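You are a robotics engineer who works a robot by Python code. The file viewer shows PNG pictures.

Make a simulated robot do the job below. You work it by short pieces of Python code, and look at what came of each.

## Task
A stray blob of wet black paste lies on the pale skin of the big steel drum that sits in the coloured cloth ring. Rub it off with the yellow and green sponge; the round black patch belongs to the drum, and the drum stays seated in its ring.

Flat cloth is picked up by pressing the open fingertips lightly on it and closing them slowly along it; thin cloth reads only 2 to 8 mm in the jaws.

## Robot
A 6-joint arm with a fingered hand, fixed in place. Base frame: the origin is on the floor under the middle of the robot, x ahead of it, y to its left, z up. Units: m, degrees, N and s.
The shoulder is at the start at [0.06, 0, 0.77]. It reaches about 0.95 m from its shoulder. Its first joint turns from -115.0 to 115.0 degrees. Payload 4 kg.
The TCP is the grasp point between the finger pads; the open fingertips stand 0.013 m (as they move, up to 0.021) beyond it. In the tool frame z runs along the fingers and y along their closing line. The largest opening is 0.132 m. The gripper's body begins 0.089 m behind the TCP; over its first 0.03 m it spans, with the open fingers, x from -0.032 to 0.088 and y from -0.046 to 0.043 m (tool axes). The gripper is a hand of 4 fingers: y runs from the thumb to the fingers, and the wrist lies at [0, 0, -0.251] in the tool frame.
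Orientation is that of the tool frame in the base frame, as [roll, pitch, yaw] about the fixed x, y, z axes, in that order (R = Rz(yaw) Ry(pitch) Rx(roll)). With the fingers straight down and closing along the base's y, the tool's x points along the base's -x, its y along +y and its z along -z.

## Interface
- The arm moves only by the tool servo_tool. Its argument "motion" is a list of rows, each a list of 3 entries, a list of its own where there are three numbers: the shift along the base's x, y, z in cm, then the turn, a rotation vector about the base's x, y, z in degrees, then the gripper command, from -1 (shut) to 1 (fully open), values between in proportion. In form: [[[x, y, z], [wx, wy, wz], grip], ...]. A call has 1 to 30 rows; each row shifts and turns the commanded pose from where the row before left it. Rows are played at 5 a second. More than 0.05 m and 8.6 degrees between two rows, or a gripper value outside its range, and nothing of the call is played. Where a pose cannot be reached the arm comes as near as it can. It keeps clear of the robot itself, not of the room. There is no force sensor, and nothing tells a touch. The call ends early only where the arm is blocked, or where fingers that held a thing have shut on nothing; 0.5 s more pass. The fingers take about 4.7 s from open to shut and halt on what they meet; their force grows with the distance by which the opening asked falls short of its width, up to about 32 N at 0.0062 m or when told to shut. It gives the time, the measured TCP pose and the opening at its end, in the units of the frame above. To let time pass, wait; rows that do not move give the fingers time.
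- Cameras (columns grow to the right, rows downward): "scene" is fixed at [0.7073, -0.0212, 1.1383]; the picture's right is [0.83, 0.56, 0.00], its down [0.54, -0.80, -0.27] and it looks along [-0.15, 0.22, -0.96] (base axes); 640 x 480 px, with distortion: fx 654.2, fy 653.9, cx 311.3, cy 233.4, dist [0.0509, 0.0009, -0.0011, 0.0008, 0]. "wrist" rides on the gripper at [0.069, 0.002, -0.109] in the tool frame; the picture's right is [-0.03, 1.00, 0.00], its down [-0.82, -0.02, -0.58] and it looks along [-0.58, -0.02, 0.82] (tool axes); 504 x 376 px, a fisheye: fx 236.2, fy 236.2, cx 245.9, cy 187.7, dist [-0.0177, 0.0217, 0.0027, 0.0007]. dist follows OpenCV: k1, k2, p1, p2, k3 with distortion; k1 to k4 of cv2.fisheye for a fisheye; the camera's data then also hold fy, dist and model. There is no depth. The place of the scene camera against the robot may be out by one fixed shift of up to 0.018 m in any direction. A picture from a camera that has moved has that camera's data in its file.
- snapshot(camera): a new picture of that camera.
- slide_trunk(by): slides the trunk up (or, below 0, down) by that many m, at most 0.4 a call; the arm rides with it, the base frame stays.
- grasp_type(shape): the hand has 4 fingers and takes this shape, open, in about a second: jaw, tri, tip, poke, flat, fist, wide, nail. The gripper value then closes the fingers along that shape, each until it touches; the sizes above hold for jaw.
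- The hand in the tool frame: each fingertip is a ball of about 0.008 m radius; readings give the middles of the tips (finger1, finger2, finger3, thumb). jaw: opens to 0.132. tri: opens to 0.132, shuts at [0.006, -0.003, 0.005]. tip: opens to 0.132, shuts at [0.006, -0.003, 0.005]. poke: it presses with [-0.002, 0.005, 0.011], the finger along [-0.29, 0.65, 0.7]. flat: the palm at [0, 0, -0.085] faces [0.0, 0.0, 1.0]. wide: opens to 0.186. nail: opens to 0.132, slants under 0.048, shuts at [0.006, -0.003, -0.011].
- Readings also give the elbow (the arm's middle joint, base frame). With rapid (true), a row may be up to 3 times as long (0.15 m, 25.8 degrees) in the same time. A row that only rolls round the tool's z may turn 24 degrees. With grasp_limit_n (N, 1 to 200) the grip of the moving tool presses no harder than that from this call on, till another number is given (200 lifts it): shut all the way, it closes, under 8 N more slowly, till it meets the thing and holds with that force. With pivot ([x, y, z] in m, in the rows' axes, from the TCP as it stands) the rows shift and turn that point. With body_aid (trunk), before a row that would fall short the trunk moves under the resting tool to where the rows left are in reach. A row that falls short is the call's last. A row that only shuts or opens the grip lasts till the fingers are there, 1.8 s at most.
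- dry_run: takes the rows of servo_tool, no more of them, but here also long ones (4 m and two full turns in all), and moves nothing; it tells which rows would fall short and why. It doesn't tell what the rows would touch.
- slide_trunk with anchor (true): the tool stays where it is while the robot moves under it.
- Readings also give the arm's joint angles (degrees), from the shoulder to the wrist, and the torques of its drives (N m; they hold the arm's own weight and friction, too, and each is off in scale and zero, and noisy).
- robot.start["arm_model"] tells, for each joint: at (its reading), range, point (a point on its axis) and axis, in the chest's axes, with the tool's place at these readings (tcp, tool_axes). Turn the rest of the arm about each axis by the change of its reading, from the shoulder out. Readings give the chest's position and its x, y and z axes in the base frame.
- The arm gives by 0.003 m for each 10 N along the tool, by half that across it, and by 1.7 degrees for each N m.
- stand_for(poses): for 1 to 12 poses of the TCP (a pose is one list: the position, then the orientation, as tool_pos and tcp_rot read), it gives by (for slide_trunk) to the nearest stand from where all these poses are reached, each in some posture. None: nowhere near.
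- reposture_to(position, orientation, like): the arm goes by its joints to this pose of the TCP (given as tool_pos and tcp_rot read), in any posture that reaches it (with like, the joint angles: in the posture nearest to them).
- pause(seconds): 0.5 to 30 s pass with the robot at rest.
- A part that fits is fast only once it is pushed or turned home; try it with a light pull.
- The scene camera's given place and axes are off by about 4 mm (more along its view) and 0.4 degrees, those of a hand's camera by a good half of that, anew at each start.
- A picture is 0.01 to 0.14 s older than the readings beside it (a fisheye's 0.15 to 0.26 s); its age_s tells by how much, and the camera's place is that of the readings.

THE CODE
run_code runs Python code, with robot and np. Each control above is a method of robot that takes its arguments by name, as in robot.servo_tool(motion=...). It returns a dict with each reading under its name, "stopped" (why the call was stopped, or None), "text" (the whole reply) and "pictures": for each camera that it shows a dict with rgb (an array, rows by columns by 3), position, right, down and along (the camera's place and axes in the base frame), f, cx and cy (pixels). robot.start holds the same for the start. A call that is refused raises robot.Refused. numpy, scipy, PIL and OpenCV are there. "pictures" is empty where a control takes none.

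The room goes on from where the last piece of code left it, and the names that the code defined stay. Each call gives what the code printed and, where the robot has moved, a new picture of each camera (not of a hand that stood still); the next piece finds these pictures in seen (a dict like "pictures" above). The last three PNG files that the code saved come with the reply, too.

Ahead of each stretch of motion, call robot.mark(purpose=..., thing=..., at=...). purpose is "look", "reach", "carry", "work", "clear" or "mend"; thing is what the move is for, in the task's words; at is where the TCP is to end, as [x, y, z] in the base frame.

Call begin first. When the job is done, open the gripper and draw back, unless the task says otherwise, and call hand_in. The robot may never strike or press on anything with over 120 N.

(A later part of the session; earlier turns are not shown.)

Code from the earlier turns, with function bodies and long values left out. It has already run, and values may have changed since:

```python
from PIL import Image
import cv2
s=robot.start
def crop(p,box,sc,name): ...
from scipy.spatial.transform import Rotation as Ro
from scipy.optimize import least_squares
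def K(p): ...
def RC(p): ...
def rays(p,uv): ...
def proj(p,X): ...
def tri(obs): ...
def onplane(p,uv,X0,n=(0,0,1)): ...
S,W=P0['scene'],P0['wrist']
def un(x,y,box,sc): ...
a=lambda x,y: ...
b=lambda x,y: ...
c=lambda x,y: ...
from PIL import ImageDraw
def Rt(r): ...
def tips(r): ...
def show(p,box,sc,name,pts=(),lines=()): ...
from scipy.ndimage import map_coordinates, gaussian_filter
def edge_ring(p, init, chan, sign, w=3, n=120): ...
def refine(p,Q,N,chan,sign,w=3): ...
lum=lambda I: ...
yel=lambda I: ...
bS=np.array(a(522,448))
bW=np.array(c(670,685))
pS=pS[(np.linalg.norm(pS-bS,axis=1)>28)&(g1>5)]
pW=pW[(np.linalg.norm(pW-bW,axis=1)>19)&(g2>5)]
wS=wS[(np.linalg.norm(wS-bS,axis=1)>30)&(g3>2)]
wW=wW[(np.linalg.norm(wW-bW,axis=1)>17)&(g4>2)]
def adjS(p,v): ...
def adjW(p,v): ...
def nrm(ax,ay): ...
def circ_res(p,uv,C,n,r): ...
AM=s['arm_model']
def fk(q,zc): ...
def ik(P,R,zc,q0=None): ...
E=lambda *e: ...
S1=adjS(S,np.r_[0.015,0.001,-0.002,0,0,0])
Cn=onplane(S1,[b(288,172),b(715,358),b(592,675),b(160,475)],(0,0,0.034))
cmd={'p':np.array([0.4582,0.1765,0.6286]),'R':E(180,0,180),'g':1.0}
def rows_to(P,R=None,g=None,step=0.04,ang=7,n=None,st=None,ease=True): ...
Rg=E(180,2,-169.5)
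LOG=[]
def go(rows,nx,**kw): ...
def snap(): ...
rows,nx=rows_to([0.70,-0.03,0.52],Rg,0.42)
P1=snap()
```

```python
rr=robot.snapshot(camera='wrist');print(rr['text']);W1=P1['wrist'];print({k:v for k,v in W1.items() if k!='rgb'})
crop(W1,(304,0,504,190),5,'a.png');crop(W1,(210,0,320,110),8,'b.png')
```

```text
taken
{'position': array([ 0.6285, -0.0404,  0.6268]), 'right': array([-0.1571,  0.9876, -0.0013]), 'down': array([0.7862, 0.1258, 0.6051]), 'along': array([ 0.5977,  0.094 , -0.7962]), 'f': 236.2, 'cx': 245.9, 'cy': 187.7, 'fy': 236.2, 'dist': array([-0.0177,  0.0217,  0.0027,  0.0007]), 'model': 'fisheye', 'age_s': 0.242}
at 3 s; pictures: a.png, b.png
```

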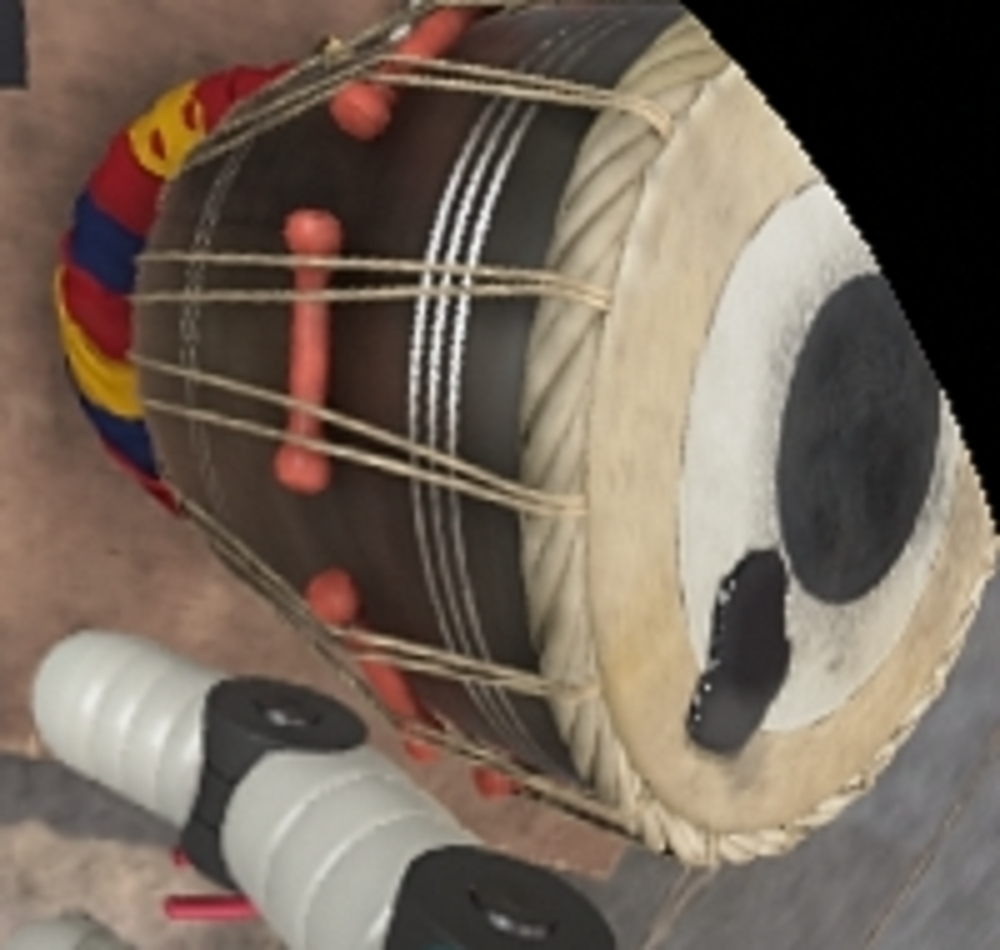

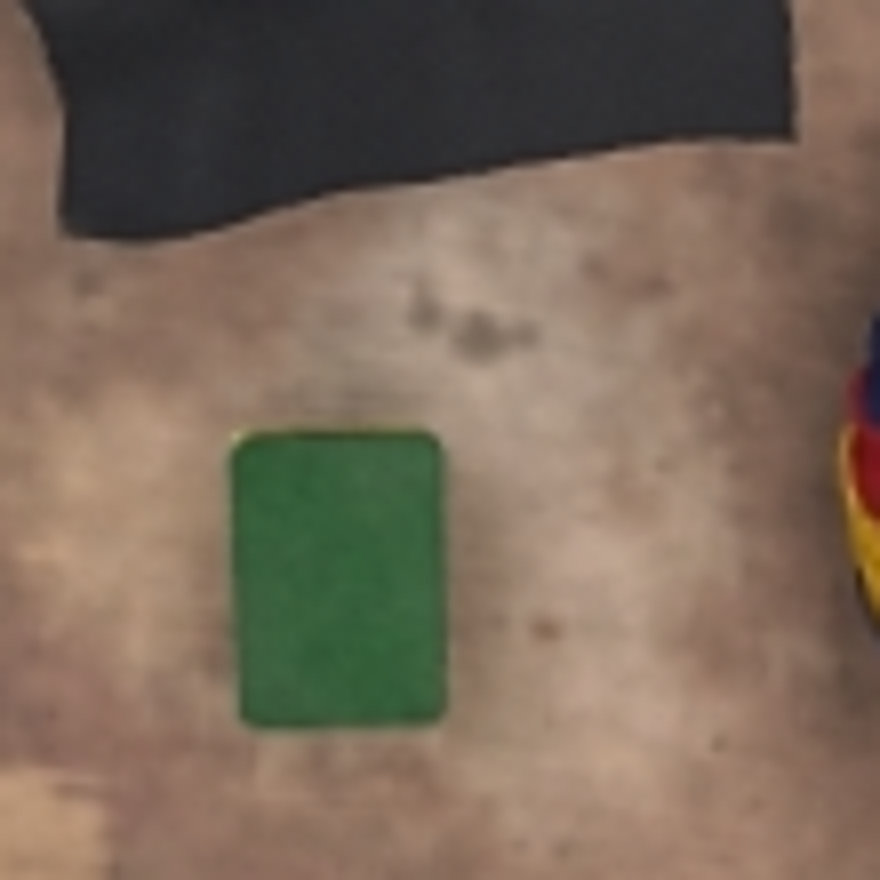

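```python
a1=lambda x,y:un(x,y,(304,0),5);b1=lambda x,y:un(x,y,(210,0),8)
PT={'pegA':{'S':a(205,685),'W0':c(330,343),'W1':a1(313,232)},
'pegB':{'S':a(360,740),'W1':a1(302,468)},
'pegC':{'S':a(463,738),'W1':a1(332,595)},
'pegD':{'S':a(135,620),'W1':a1(362,110)},
'sp':{'S':b(437,422),'W0':c(158,443),'W1':b1(340,580)},
'cloth':{'S':(269,298.5),'W0':c(312,177),'W1':b1(797,142)},
'dot':{'S':b(185,60),'W0':c(200,310),'W1':b1(478,335)},
'dot2':{'S':b(655,153),'W1':b1(545,628)},
'dot3':{'S':b(125,127),'W1':b1(425,310)},
}
CAM={'S':S1,'W0':W,'W1':W1}
for n,o in PT.items(): print(n,tri([(CAM[k],u) for k,u in o.items()]))
print(tri([(S1,a(205,685)),(W1,a1(313,232))]))
print(tri([(S1,a(205,685)),(W1,a1(313,232)),(W,c(320,447))]),tri([(S1,a(135,620)),(W1,a1(362,110)),(W,c(330,343))]))
```

```text
pegA (array([0.5902, 0.1362, 0.2491]), [0.0078, 0.0161, 0.0151])
pegB (array([0.6717, 0.1409, 0.305 ]), [0.0023, 0.0023])
pegC (array([0.7078, 0.1669, 0.304 ]), [0.0024, 0.0024])
pegD (array([0.5615, 0.13  , 0.3012]), [0.0009, 0.0009])
sp (array([ 0.7214, -0.0131,  0.0365]), [0.0021, 0.0011, 0.0025])
cloth (array([0.5517, 0.1002, 0.0172]), [0.0017, 0.0007, 0.0015])
dot (array([0.6375, 0.0184, 0.0089]), [0.0013, 0.0013, 0.0018])
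dot2 (array([ 0.7306,  0.0591, -0.0057]), [0.0011, 0.0011])
dot3 (array([ 0.632 ,  0.0014, -0.0257]), [0.0021, 0.0021])
(array([0.6029, 0.1229, 0.3043]), [0.0019, 0.0019])
(array([0.6024, 0.1252, 0.2989]), [0.0023, 0.002, 0.001]) (array([0.5596, 0.1327, 0.2933]), [0.0018, 0.0014, 0.0007])
at 3 s; pictures: none, as the robot has not moved
```

```python
r2=robot.slide_trunk(by=-0.38);print(r2['text']);cmd['p']=cmd['p']+[0,0,-0.38];P2=snap();W2=P2['wrist']
crop(W2,(130,0,380,200),5,'a.png')
```

```text
t: 7.6
tool_pos: [0.7012, -0.0307, 0.1404]
tcp_rot: [-179.9, 2.0, -169.5]
opening: 0.0919
shape: jaw
fingertips: [[0.0179, 0.055, 0.0053], [-0.0185, 0.0553, 0.005], [-0.0181, -0.0544, 0.0046], [0.0176, -0.0542, 0.005]]
joint angles: [2.8, 63.3, 0.0, 61.6, 0.4, 53.2, -103.6]
joint torques: [-0.38, -23.76, 0.33, -5.77, 0.2, 0.03, 0.06]
elbow: [0.4249, -0.016, 0.5349]
trunk travel left (down, up): [-0.097, 0.893]
chest position: [-0.0004, 0.0001, 0.3888]
chest axes: [[1.0, 0.0, 0.0], [0.0, 1.0, 0.0], [0.0, 0.0, 1.0]]
at 8 s; pictures: scene, wrist, a.png
```

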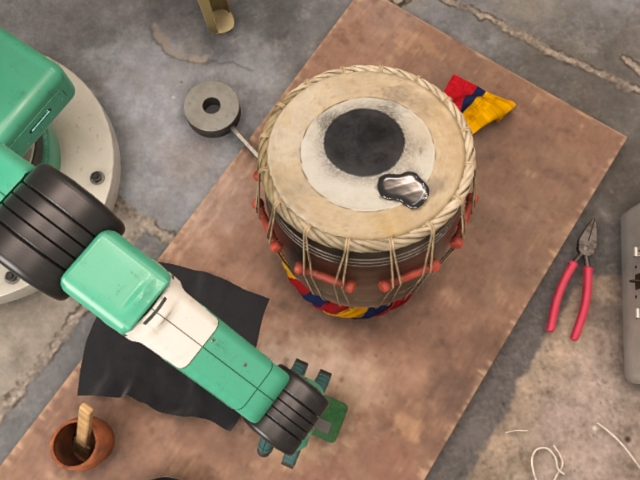

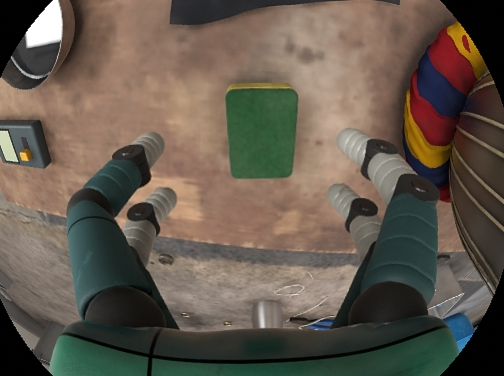

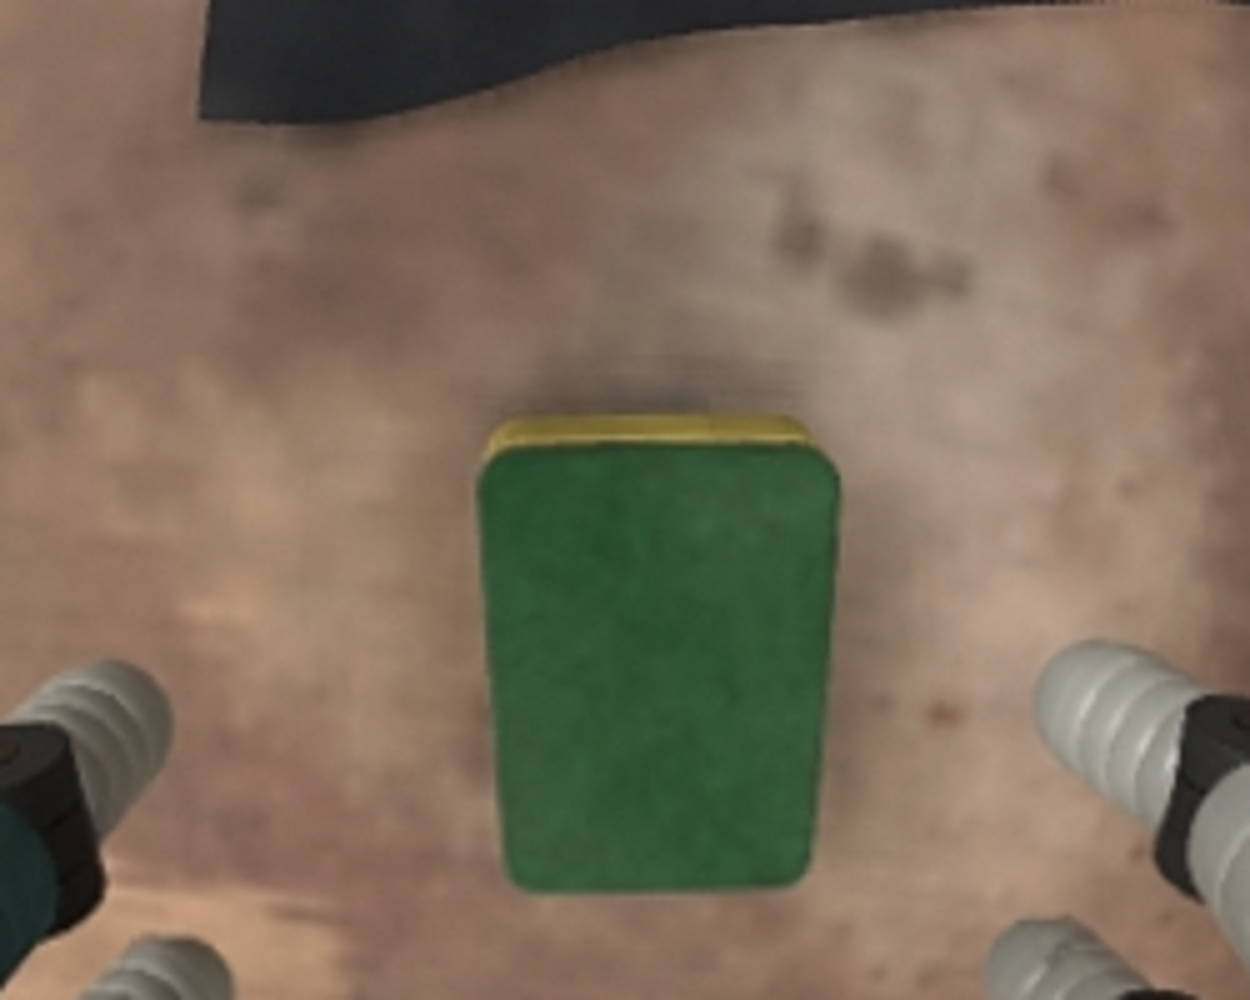

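```python
a2=lambda x,y:un(x,y,(130,0),5)
PT['pegA']['W0']=c(320,447);PT['pegD']['W0']=c(330,343);del PT['sp'];del PT['dot3']['S']
PT['dot']['W2']=a2(880,277);PT['dot2']['W2']=a2(944,713);PT['dot3']['W2']=a2(800,238)
PT['cloth2']={'S':(230.5,430),'W0':c(5,312),'W1':b1(60,237),'W2':a2(200,121)}
PT['red']={'S':a(672,102),'W0':c(1108,266)}
CAM['W2']=W2
for n,o in PT.items(): print(n,tri([(CAM[k],u) for k,u in o.items()]))
grn=lambda I:(I[...,0]*0.7+I[...,2]*.3)
def rect_pts(cx,cy,z,an,L,Wd,m=10):
    e1=np.array([np.cos(an),np.sin(an),0]);e2=np.array([-np.sin(an),np.cos(an),0]);C=np.array([cx,cy,z]);X=[];N=[];I=[]
    for i,(u,v,hu,hv) in enumerate([(e1,e2,L/2,Wd/2),(-e1,e2,L/2,Wd/2),(e2,e1,Wd/2,L/2),(-e2,e1,Wd/2,L/2)]):
        for t in np.linspace(-.7,.7,m):X.append(C+u*hu+v*hv*t);N.append(u);I.append(i)
    return np.array(X),np.array(N),np.array(I)
X,N,I=rect_pts(.722,-.0135,.036,np.radians(10.5),.096,.067)
SE={}
for k,p in CAM.items():
    q=proj(p,X);nn=proj(p,X+N*.001)-q;nn/=np.linalg.norm(nn,axis=1)[:,None]
    e,g=refine(p,q,nn,grn,1,4);SE[k]=(e[g>5],I[g>5])
show(W2,(200,60,330,200),7,'a.png',SE['W2'][0])
RAW={'S':S,'W0':W,'W1':W1,'W2':W2}
# skin circles in W1
def circ3(C,n,r,m=120):
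    u=np.cross([0,1,0],n);u/=np.linalg.norm(u);v=np.cross(n,u);t=np.linspace(0,2*np.pi,m,endpoint=False)
    D=np.cos(t)[:,None]*u+np.sin(t)[:,None]*v;return C+r*D,D
Cd=np.array([.6018,.2823,.3724]);nd=nrm(-.142,.12);Cp=np.array([.59,.2931,.3694]);Bl=np.array([.666,.262,.384])
def get_circ(p,C,n,r,chan,thr,w=3,ok=None):
    X,D=circ3(C,n,r);q=proj(p,X);tt=np.roll(q,-1,0)-np.roll(q,1,0);nn=np.c_[tt[:,1],-tt[:,0]];nn/=np.linalg.norm(nn,axis=1)[:,None]
    nn*=np.sign(((proj(p,X+D*.001)-q)*nn).sum(1))[:,None]
    e,g=refine(p,q,nn,chan,1,w);m=(g>thr)&(np.linalg.norm(X-Bl,axis=1)>.043)
    if p['model']=='fisheye':m&=np.linalg.norm(e-[p['cx'],p['cy']],axis=1)<262
    return e[m]
CW={'S':wS,'W0':wW,'W1':get_circ(W1,Cd,nd,.0835,yel,2)};CP={'S':pS,'W0':pW,'W1':get_circ(W1,Cp,nd,.051,lum,5)}
show(W1,(384,0,504,190),6,'b.png',np.r_[CW['W1'],CP['W1']])
names=list(PT)
def cams(x):
    out={}
    for j,(k,p) in enumerate(RAW.items()):
        out[k]=adjS(p,x[:6]) if k=='S' else adjS(adjW(p,x[6:12]),x[27+3*len(names)+6*(j-1):][:6])
    return out
def fB(x):
    cm=cams(x);r=[x[:3]/.012,x[3:6]/.005,x[6:9]/.002,x[9:12]/.003]
    ex=x[27+3*len(names):].reshape(-1,6);r+=[(ex[:,:3]/.0006).ravel(),(ex[:,3:]/.0017).ravel()]
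    y=x[12:21];n=nrm(*y[3:5]);C=y[:3];C2=np.r_[y[6:8],0];C2[2]=C[2]-((C2-C)[:2]@n[:2])/n[2]
    for k in CW:r+=[circ_res(cm[k],CW[k],C,n,y[5])/1.5]
    for k in CP:r+=[circ_res(cm[k],CP[k],C2,n,y[8])/1.5]
    cx,cy,z,an,L,Wd=x[21:27];e1=np.array([np.cos(an),np.sin(an),0]);e2=np.array([-np.sin(an),np.cos(an),0]);U=np.array([e1,-e1,e2,-e2]);H=np.array([L,L,Wd,Wd])/2;C=np.array([cx,cy,z])
    for k,(e,I) in SE.items():
        X=onplane(cm[k],e,C);r.append((((X-C)*U[I]).sum(1)-H[I])/np.linalg.norm(C-cm[k]['position'])*cm[k]['f']/0.8)
    for i,nm in enumerate(names):
        for k,u in PT[nm].items():r.append((proj(cm[k],x[27+3*i:30+3*i])[0]-u)/.7)
    r.append((proj(cm['S'],tips(s)[2:]).ravel()-np.r_[un(445,738,(80,0),6),un(235,602,(80,0),6)])/2.5)
    return np.concatenate(r)
x0=np.r_[.015,0,0,np.zeros(9),Cd,-.142,.12,.0835,Cp[:2],.051,.722,-.0135,.036,.183,.096,.067,np.concatenate([tri([(CAM[k],u) for k,u in PT[n].items()])[0] for n in names]),np.zeros(18)]
o=least_squares(fB,x0,loss='soft_l1',x_scale=.01);xb=o.x;sd=np.sqrt(np.diag(np.linalg.inv(o.jac.T@o.jac)))
np.set_printoptions(precision=4,suppress=True)
for sl in (slice(0,6),slice(6,12),slice(12,21),slice(21,27)):print(xb[sl],sd[sl])
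for i,nm in enumerate(names):print(nm,xb[27+3*i:30+3*i],sd[27+3*i+2].round(4))
cm=cams(xb)
for z in(0,.004,.008):
    X=onplane(cm['W2'],[a2(655,415)],(0,0,z))[0];print(z,(X-xb[21:24])[:2]@[np.cos(xb[24]),np.sin(xb[24])])
```

```text
pegA (array([0.6024, 0.1252, 0.2989]), [0.0023, 0.001, 0.002])
pegB (array([0.6717, 0.1409, 0.305 ]), [0.0023, 0.0023])
pegC (array([0.7078, 0.1669, 0.304 ]), [0.0024, 0.0024])
pegD (array([0.5596, 0.1327, 0.2933]), [0.0018, 0.0014, 0.0007])
cloth (array([0.5517, 0.1002, 0.0172]), [0.0017, 0.0007, 0.0015])
dot (array([0.6376, 0.0186, 0.0097]), [0.0014, 0.001, 0.0019, 0.0007])
dot2 (array([0.7293, 0.0575, 0.0117]), [0.0018, 0.002, 0.0007])
dot3 (array([ 6.323e-01, -2.000e-04,  2.250e-02]), [0.0015, 0.0015])
cloth2 (array([ 0.625 , -0.1125,  0.0199]), [0.0011, 0.0005, 0.0015, 0.0007])
red (array([0.5952, 0.6488, 0.0117]), [0.0017, 0.0017])
[ 0.0092  0.0039 -0.0085 -0.0025 -0.0035  0.0006] [0.0032 0.0024 0.0024 0.0025 0.0033 0.0034]
[-0.0016  0.      0.0002 -0.0017 -0.0005  0.0002] [0.0016 0.0019 0.0015 0.0022 0.0021 0.0024]
[ 0.6002  0.2788  0.3767 -0.1491  0.1221  0.0823  0.5886  0.2894  0.0502] [0.0016 0.0016 0.0022 0.0059 0.0043 0.0003 0.0016 0.0016 0.0002]
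[ 0.7211 -0.0133  0.0435  0.1872  0.0954  0.0649] [0.0018 0.0018 0.0025 0.0062 0.0005 0.0004]
pegA [0.6024 0.1232 0.3015] 0.0031
pegB [0.6711 0.1389 0.3079] 0.0043
pegC [0.7068 0.1641 0.308 ] 0.004
pegD [0.56   0.1308 0.2955] 0.0031
cloth [0.5529 0.0984 0.0212] 0.0064
dot [0.638  0.0169 0.0134] 0.0046
dot2 [0.7292 0.0562 0.0131] 0.0037
dot3 [ 0.634  -0.0012  0.0192] 0.017
cloth2 [ 0.6254 -0.1119  0.0277] 0.005
red [0.5946 0.6403 0.0203] 0.01
0 -0.043585793771380665
0.004 -0.044421617298445674
0.008 -0.04525744082551068
at 8 s; pictures: a.png, b.png
```

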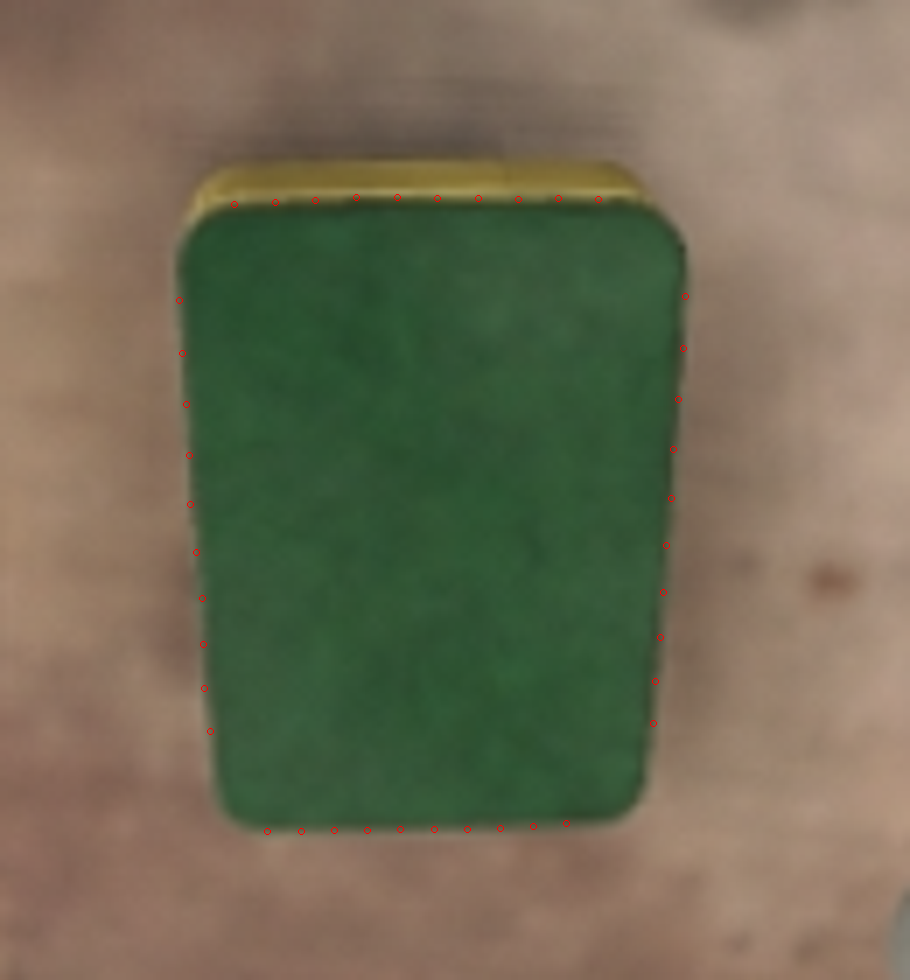

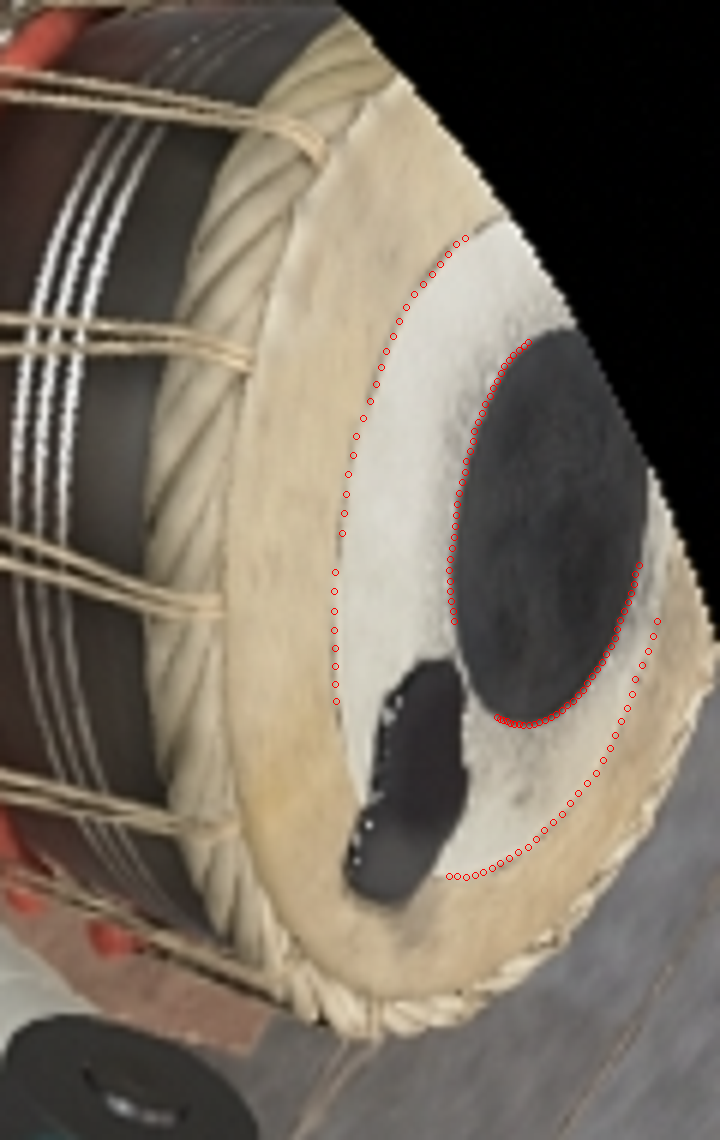

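```python
def ortho(p,C,n,hx,hy,res,u=None):
    n=np.array(n,float)
    if u is None:u=np.cross([0,1,0],n)
    u=u/np.linalg.norm(u);v=np.cross(n,u)
    xs=np.arange(-hx,hx,res)+res/2;ys=np.arange(hy,-hy,-res)-res/2;A,B=np.meshgrid(xs,ys)
    X=np.array(C)+A[...,None]*u+B[...,None]*v;q=proj(p,X.reshape(-1,3)).reshape(A.shape+(2,)).astype(np.float32)
    return cv2.remap(p['rgb'],q[...,0],q[...,1],cv2.INTER_CUBIC)
def hp(I):
    g=np.log(I.astype(float).mean(2)+5);return gaussian_filter(g,2)-gaussian_filter(g,10)
for C,hx,hy in [((.65,.03),.02,.04),((.83,-.05),.04,.1),((.73,-.12),.08,.04)]:
  for k1,k2 in [('W1','W2'),('W0','W2'),('S','W2')]:
    sc=[];zs=np.arange(-.01,.04,.001)
    for z in zs:
        A=hp(ortho(cm[k1],(*C,z),(0,0,1),hx,hy,.001));B=hp(ortho(cm[k2],(*C,z),(0,0,1),hx,hy,.001));sc.append(np.corrcoef(A.ravel(),B.ravel())[0,1])
    print(C,k1,k2,zs[np.argmax(sc)].round(3),np.max(sc).round(2))
def box_lines(p,cx,cy,z,an,L,Wd):
    e1=np.array([np.cos(an),np.sin(an),0])*L/2;e2=np.array([-np.sin(an),np.cos(an),0])*Wd/2;C=np.array([cx,cy,z])
    K_=[C+e1+e2,C+e1-e2,C-e1-e2,C-e1+e2,C+e1+e2]
    return proj(p,np.concatenate([np.linspace(K_[i],K_[i+1],10) for i in range(4)]))
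y=xb[21:27].copy();y2=y.copy();y2[2]=.013
show(W,(170,122,215,172),20,'a.png',lines=[box_lines(cm['W0'],*y),box_lines(cm['W0'],*y2)])
```

```text
(0.65, 0.03) W1 W2 0.015 0.97
(0.65, 0.03) W0 W2 0.019 0.87
(0.65, 0.03) S W2 0.017 0.97
(0.83, -0.05) W1 W2 0.01 0.29
(0.83, -0.05) W0 W2 0.014 0.22
(0.83, -0.05) S W2 -0.001 0.02
(0.73, -0.12) W1 W2 0.007 0.24
(0.73, -0.12) W0 W2 0.014 0.16
(0.73, -0.12) S W2 0.015 0.05
at 8 s; pictures: a.png
```

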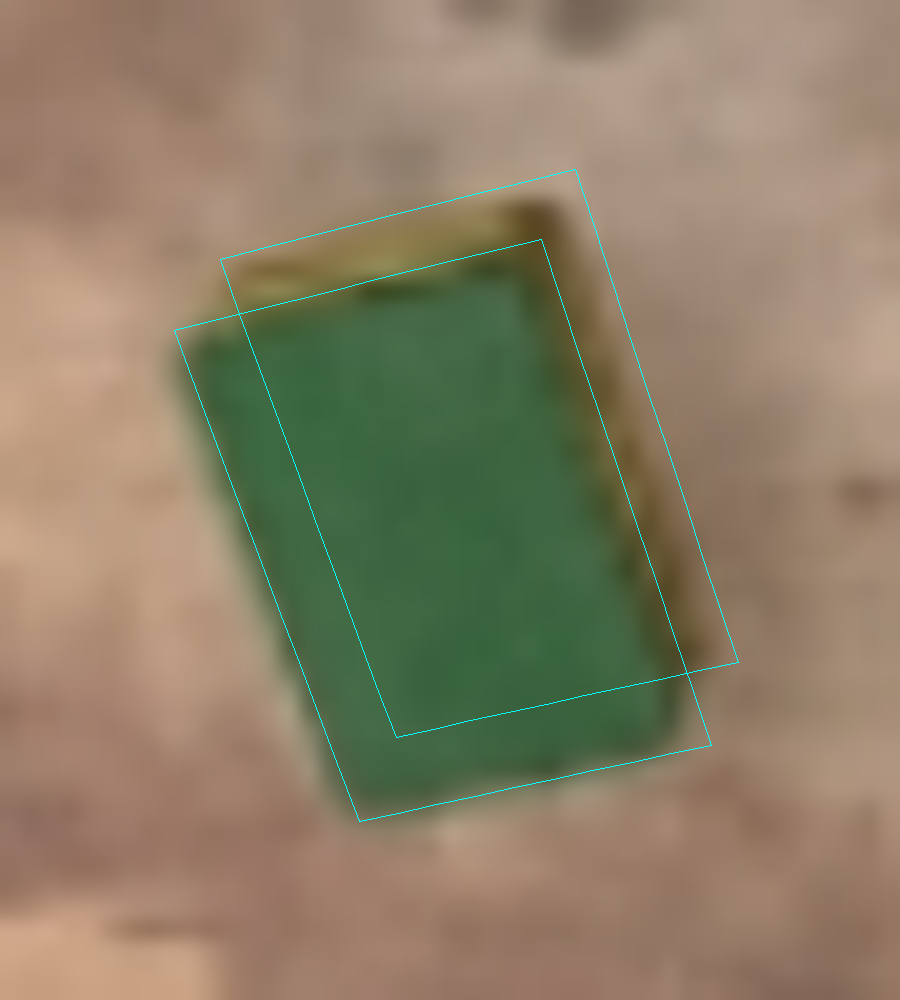

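```python
Rg=E(180,1,-169.3)
rowsA,nA=rows_to([0.7205,-0.0133,0.075],Rg,0.42,step=0.025,ease=False)
rowsB,nB=rows_to([0.7205,-0.0133,0.038],Rg,0.42,step=0.013,st=nA)
print(robot.dry_run(motion=rowsA+rowsB)['text'])
```

```text
every row is in reach
fingertips at the last pose, as now bent (base frame): [[0.693, 0.037, 0.032], [0.729, 0.044, 0.033], [0.749, -0.063, 0.033], [0.714, -0.07, 0.032]]
at 8 s; pictures: scene, wrist
```

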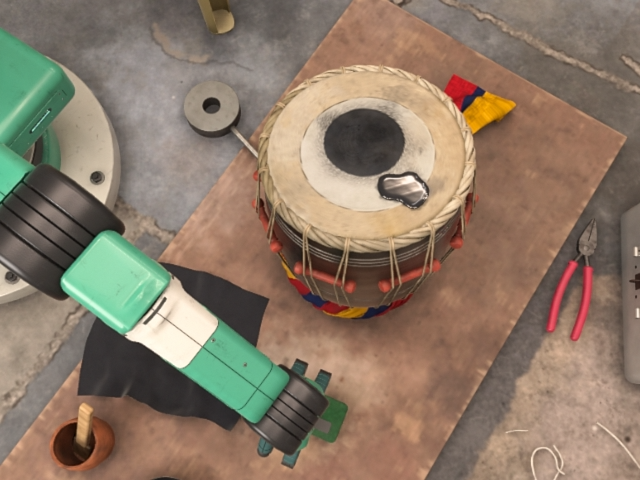

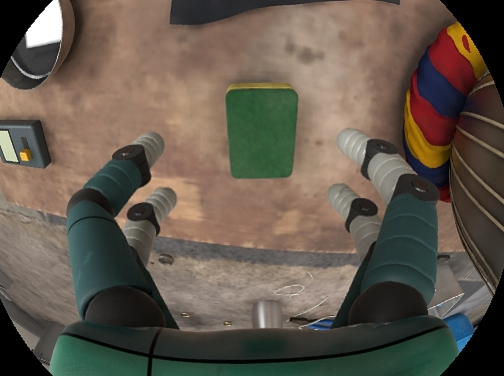

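```python
robot.mark(purpose='reach',thing='yellow and green sponge',at=[0.7205,-0.0133,0.038])
r3=go(rowsA+rowsB,nB);P3=snap();W3=P3['wrist'];W3a=adjW(W3,xb[6:12])
show(W3,(120,60,380,280),4,'a.png',proj(W3a,tips(r3)),lines=[box_lines(W3a,*y),box_lines(W3a,*y2)])
```

```text
t: 9.5
tool_pos: [0.7203, -0.0121, 0.0377]
tcp_rot: [179.9, 0.8, -169.3]
opening: 0.092
shape: jaw
fingertips: [[0.0179, 0.055, 0.0053], [-0.0185, 0.0553, 0.005], [-0.0181, -0.0544, 0.0046], [0.0176, -0.0542, 0.005]]
joint angles: [1.2, 78.6, 0.0, 46.2, 0.3, 54.2, -102.1]
joint torques: [-0.49, -25.5, 0.23, -5.0, 0.19, -0.13, 0.07]
elbow: [0.45, -0.0105, 0.4306]
joints allow a turn about the tool's z of: [270.0, -70.0]
trunk travel left (down, up): [-0.097, 0.893]
chest position: [-0.0004, 0.0001, 0.3888]
chest axes: [[1.0, 0.0, 0.0001], [0.0, 1.0, 0.0], [-0.0001, 0.0, 1.0]]
at 10 s; pictures: scene, wrist, a.png
```

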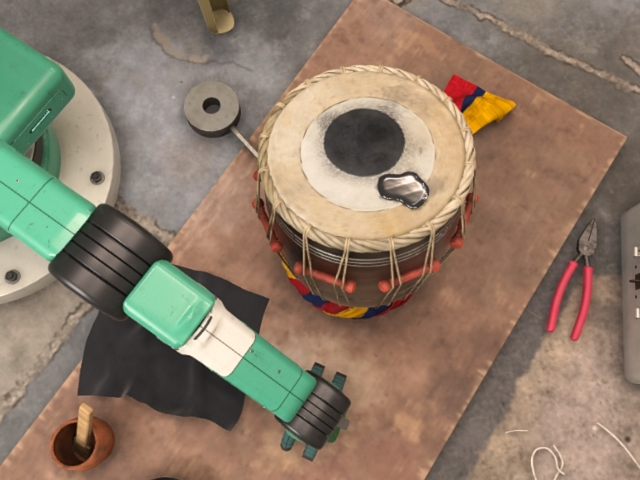

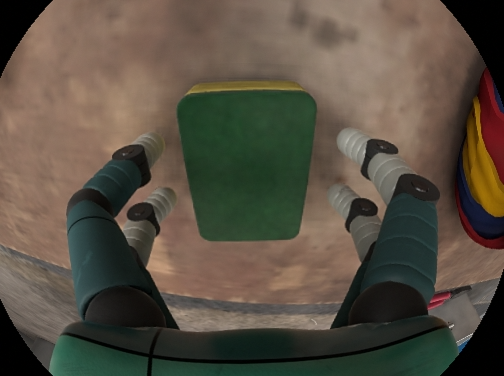

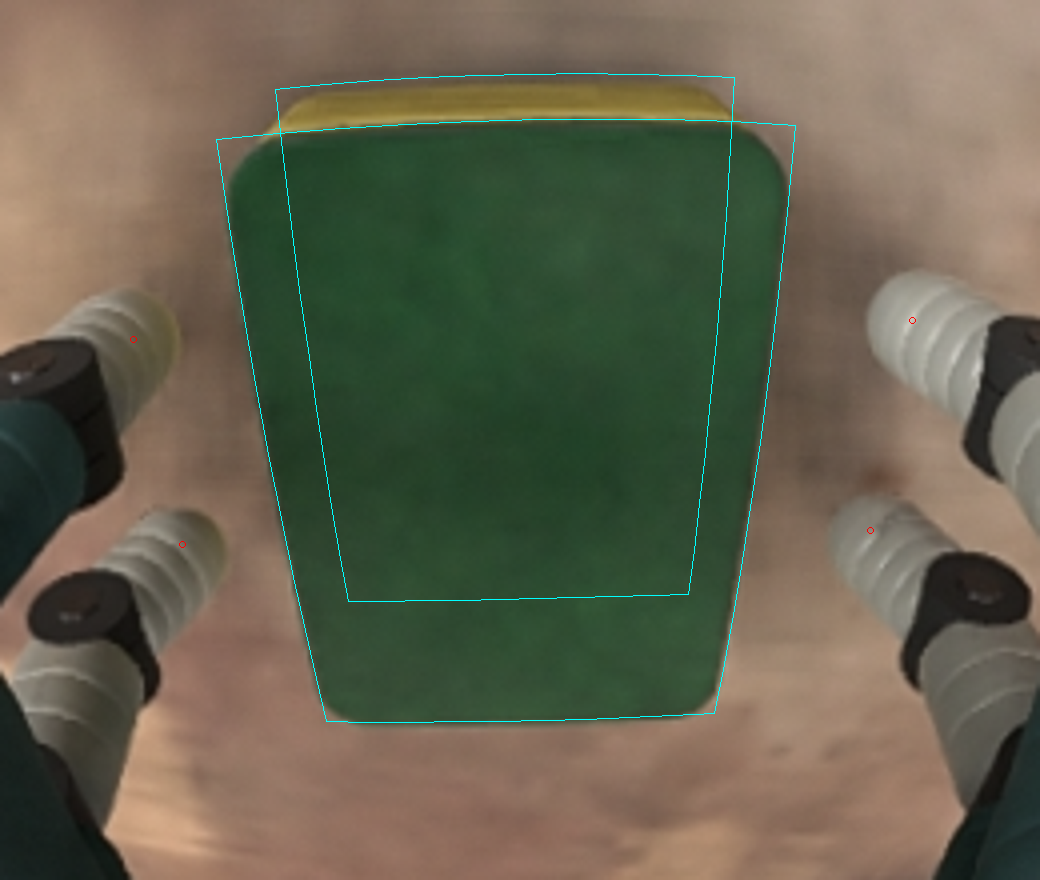

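```python
def hp(I):
    g=np.log(I.astype(float).mean(2)+5);return gaussian_filter(g,1.5)-gaussian_filter(g,6)
for C,hx,hy in [((.645,.02),.015,.03),((.66,-.08),.02,.02),((.66,.05),.02,.02)]:
  for k1 in ['W0','W1','W2','S']:
    sc=[];zs=np.arange(-.01,.04,.001)
    for z in zs:
        A=hp(ortho(cm[k1],(*C,z),(0,0,1),hx,hy,.001));B=hp(ortho(W3a,(*C,z),(0,0,1),hx,hy,.001));sc.append(np.corrcoef(A.ravel(),B.ravel())[0,1])
    print(C,k1,zs[np.argmax(sc)].round(3),np.max(sc).round(2))
a3=lambda x,y:un(x,y,(120,60),4)
print(tri([(cm[k],u) for k,u in PT['dot2'].items()]+[(W3a,a3(880,477))]))
```

```text
(0.645, 0.02) W0 0.017 0.96
(0.645, 0.02) W1 0.013 0.99
(0.645, 0.02) W2 0.011 0.99
(0.645, 0.02) S 0.015 0.98
(0.66, -0.08) W0 0.016 0.79
(0.66, -0.08) W1 0.014 0.86
(0.66, -0.08) W2 0.011 0.82
(0.66, -0.08) S 0.014 0.86
(0.66, 0.05) W0 0.017 0.86
(0.66, 0.05) W1 0.013 0.84
(0.66, 0.05) W2 0.013 0.86
(0.66, 0.05) S 0.014 0.82
(array([0.7294, 0.056 , 0.013 ]), [0.0007, 0.0002, 0.0002, 0.0008])
at 10 s; pictures: none, as the robot has not moved
```

```python
Z=[0,0,0]
r4=go([[Z,Z,-1.0]],{'g':-1.0},grasp_limit_n=20);P4=snap();W4=P4['wrist'];W4a=adjW(W4,xb[6:12])
show(W4,(120,60,380,280),4,'a.png',proj(W4a,tips(r4)),lines=[box_lines(W4a,*y),box_lines(W4a,*y2)])
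```

```text
t: 14.9
tool_pos: [0.7219, -0.0135, 0.0412]
tcp_rot: [-179.6, 1.2, -169.2]
opening: 0.0323
shape: jaw
fingertips: [[0.018, -0.0084, 0.0001], [-0.0178, -0.0097, -0.0003], [-0.0178, -0.0362, 0.0048], [0.0177, -0.0362, 0.0048]]
joint angles: [1.2, 78.3, 0.0, 46.4, 0.0, 54.2, -101.9]
joint torques: [-1.39, -20.39, 0.26, -2.93, 0.59, -0.19, 0.07]
elbow: [0.448, -0.0099, 0.4331]
joints allow a turn about the tool's z of: [270.0, -70.0]
trunk travel left (down, up): [-0.097, 0.893]
chest position: [-0.0006, 0.0001, 0.3889]
chest axes: [[1.0, 0.0, 0.0007], [0.0, 1.0, -0.0001], [-0.0007, 0.0001, 1.0]]
at 15 s; pictures: scene, wrist, a.png
```

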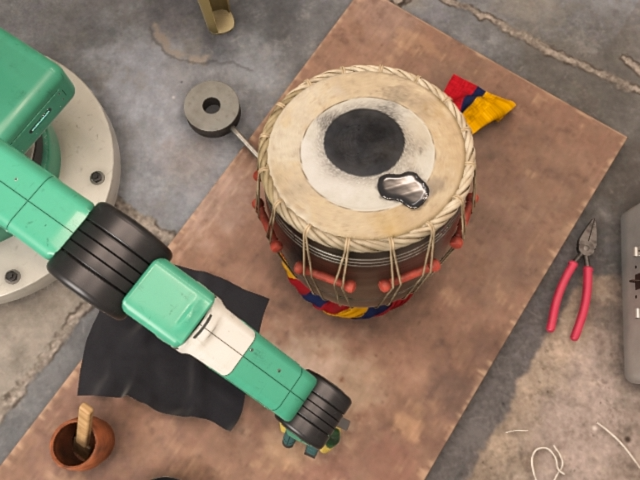

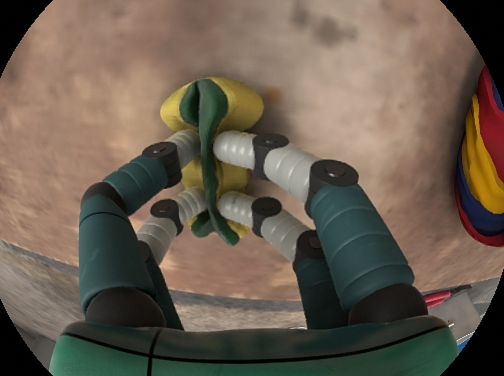

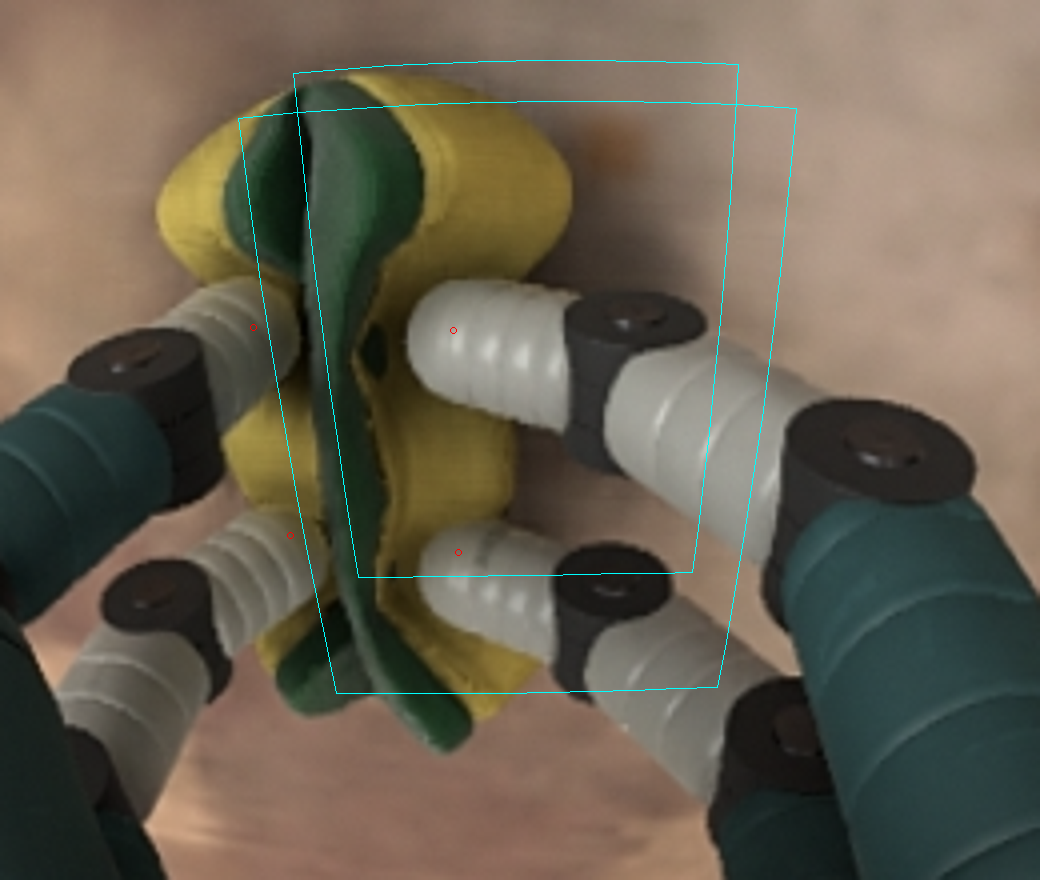

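```python
yd=xb[12:21];Cd=yd[:3];nd=nrm(*yd[3:5])
print(onplane(cm['S'],[bS],Cd,nd),onplane(cm['W0'],[bW],Cd,nd))
robot.mark(purpose='carry',thing='yellow and green sponge',at=[0.655,0.29,0.45])
rows,nx=rows_to([0.712,-0.0133,0.20],Rg,step=0.03)
r5=go(rows,nx);P5=snap();W5=P5['wrist']
crop(W5,(120,60,380,280),4,'a.png');crop(P5['scene'],(230,340,400,480),5,'b.png')
```

```text
[[0.6643 0.2584 0.3887]] [[0.6625 0.2591 0.3884]]
t: 17.1
tool_pos: [0.714, -0.0127, 0.2015]
tcp_rot: [180.0, 1.0, -169.2]
opening: 0.0267
shape: jaw
fingertips: [[0.0178, -0.0111, -0.0013], [-0.0187, -0.0119, -0.0011], [-0.0179, -0.032, 0.005], [0.0179, -0.0314, 0.0057]]
joint angles: [1.3, 61.6, 0.0, 53.0, 0.3, 64.5, -102.1]
joint torques: [-0.58, -23.91, 0.3, -6.13, 0.18, 0.04, 0.06]
elbow: [0.4209, -0.0095, 0.5404]
joints allow a turn about the tool's z of: [270.0, -70.0]
trunk travel left (down, up): [-0.097, 0.893]
chest position: [-0.0004, 0.0001, 0.3887]
chest axes: [[1.0, 0.0, 0.0], [0.0, 1.0, 0.0], [0.0, 0.0, 1.0]]
at 17 s; pictures: scene, wrist, a.png, b.png
```

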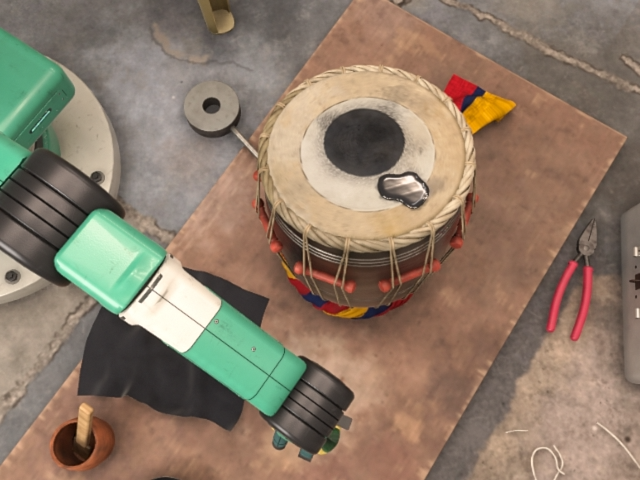

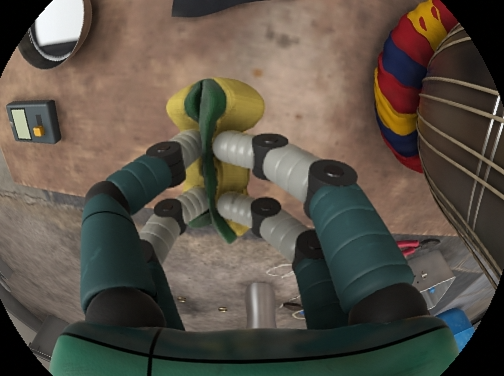

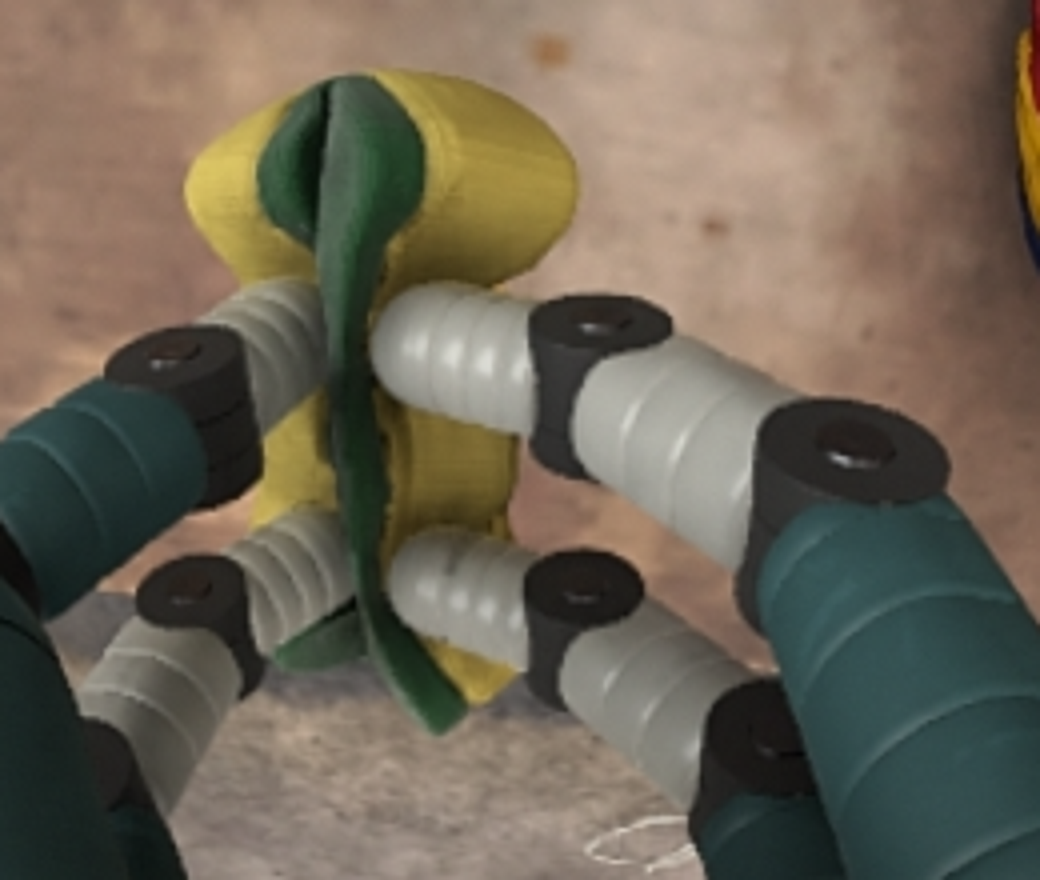

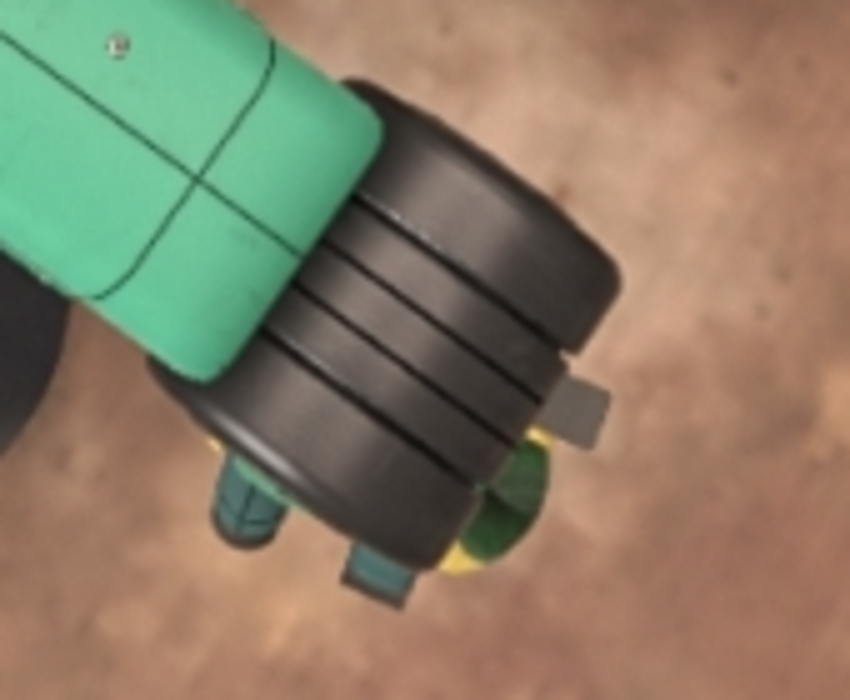

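```python
ud=np.cross([0,1,0],nd);ud/=np.linalg.norm(ud);vd=np.cross(nd,ud)
D=np.array([ud,vd,nd]).T
def toD(X):return (np.array(X)-Cd)@D
def frD(x):return Cd+np.array(x)@D.T
def omap(p,name=None):
    im=Image.fromarray(ortho(p,Cd,nd,.16,.16,.0004));d=ImageDraw.Draw(im)
    for i in range(-14,15,2):
        for j in range(-14,15,2):
            x_,y_=400+i*25,400-j*25;d.ellipse((x_-1,y_-1,x_+1,y_+1),fill='red' if i and j else 'blue')
        d.text((400+i*25,785),str(i),fill='cyan');d.text((2,400-i*25),str(i),fill='cyan')
    if name:im.save(name)
    return im
omap(cm['S'],'a.png');omap(cm['W0'],'b.png');omap(cm['W1'],'c.png')
for yaw in (-20,0,20,60):
  for zc in (.6,.66):
    print(yaw,zc,ik(frD([.10,-.01,.03]),D@E(180,0,180+yaw),zc))
```

```text
-20 0.6 (array([-26.8,  66.4,   0. ,  40.7, -10.7,  68.7, -39.1]), np.float64(0.0))
-20 0.66 (array([-26.8,  70.5,   0. ,  43. , -11.3,  62.4, -37.8]), np.float64(0.0))
0 0.6 (array([-26.8,  66.4,   0. ,  40.7, -10.7,  68.7, -59.1]), np.float64(0.0))
0 0.66 (array([-26.8,  70.5,   0. ,  43. , -11.3,  62.4, -57.8]), np.float64(0.0))
20 0.6 (array([-26.8,  66.4,   0. ,  40.7, -10.7,  68.7, -79.1]), np.float64(0.0))
20 0.66 (array([-26.8,  70.5,   0. ,  43. , -11.3,  62.4, -77.8]), np.float64(0.0))
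60 0.6 (array([ -26.8,   66.4,    0. ,   40.7,  -10.7,   68.7, -119.1]), np.float64(0.0))
60 0.66 (array([ -26.8,   70.5,    0. ,   43. ,  -11.3,   62.4, -117.8]), np.float64(0.0))
at 17 s; pictures: a.png, b.png, c.png
```

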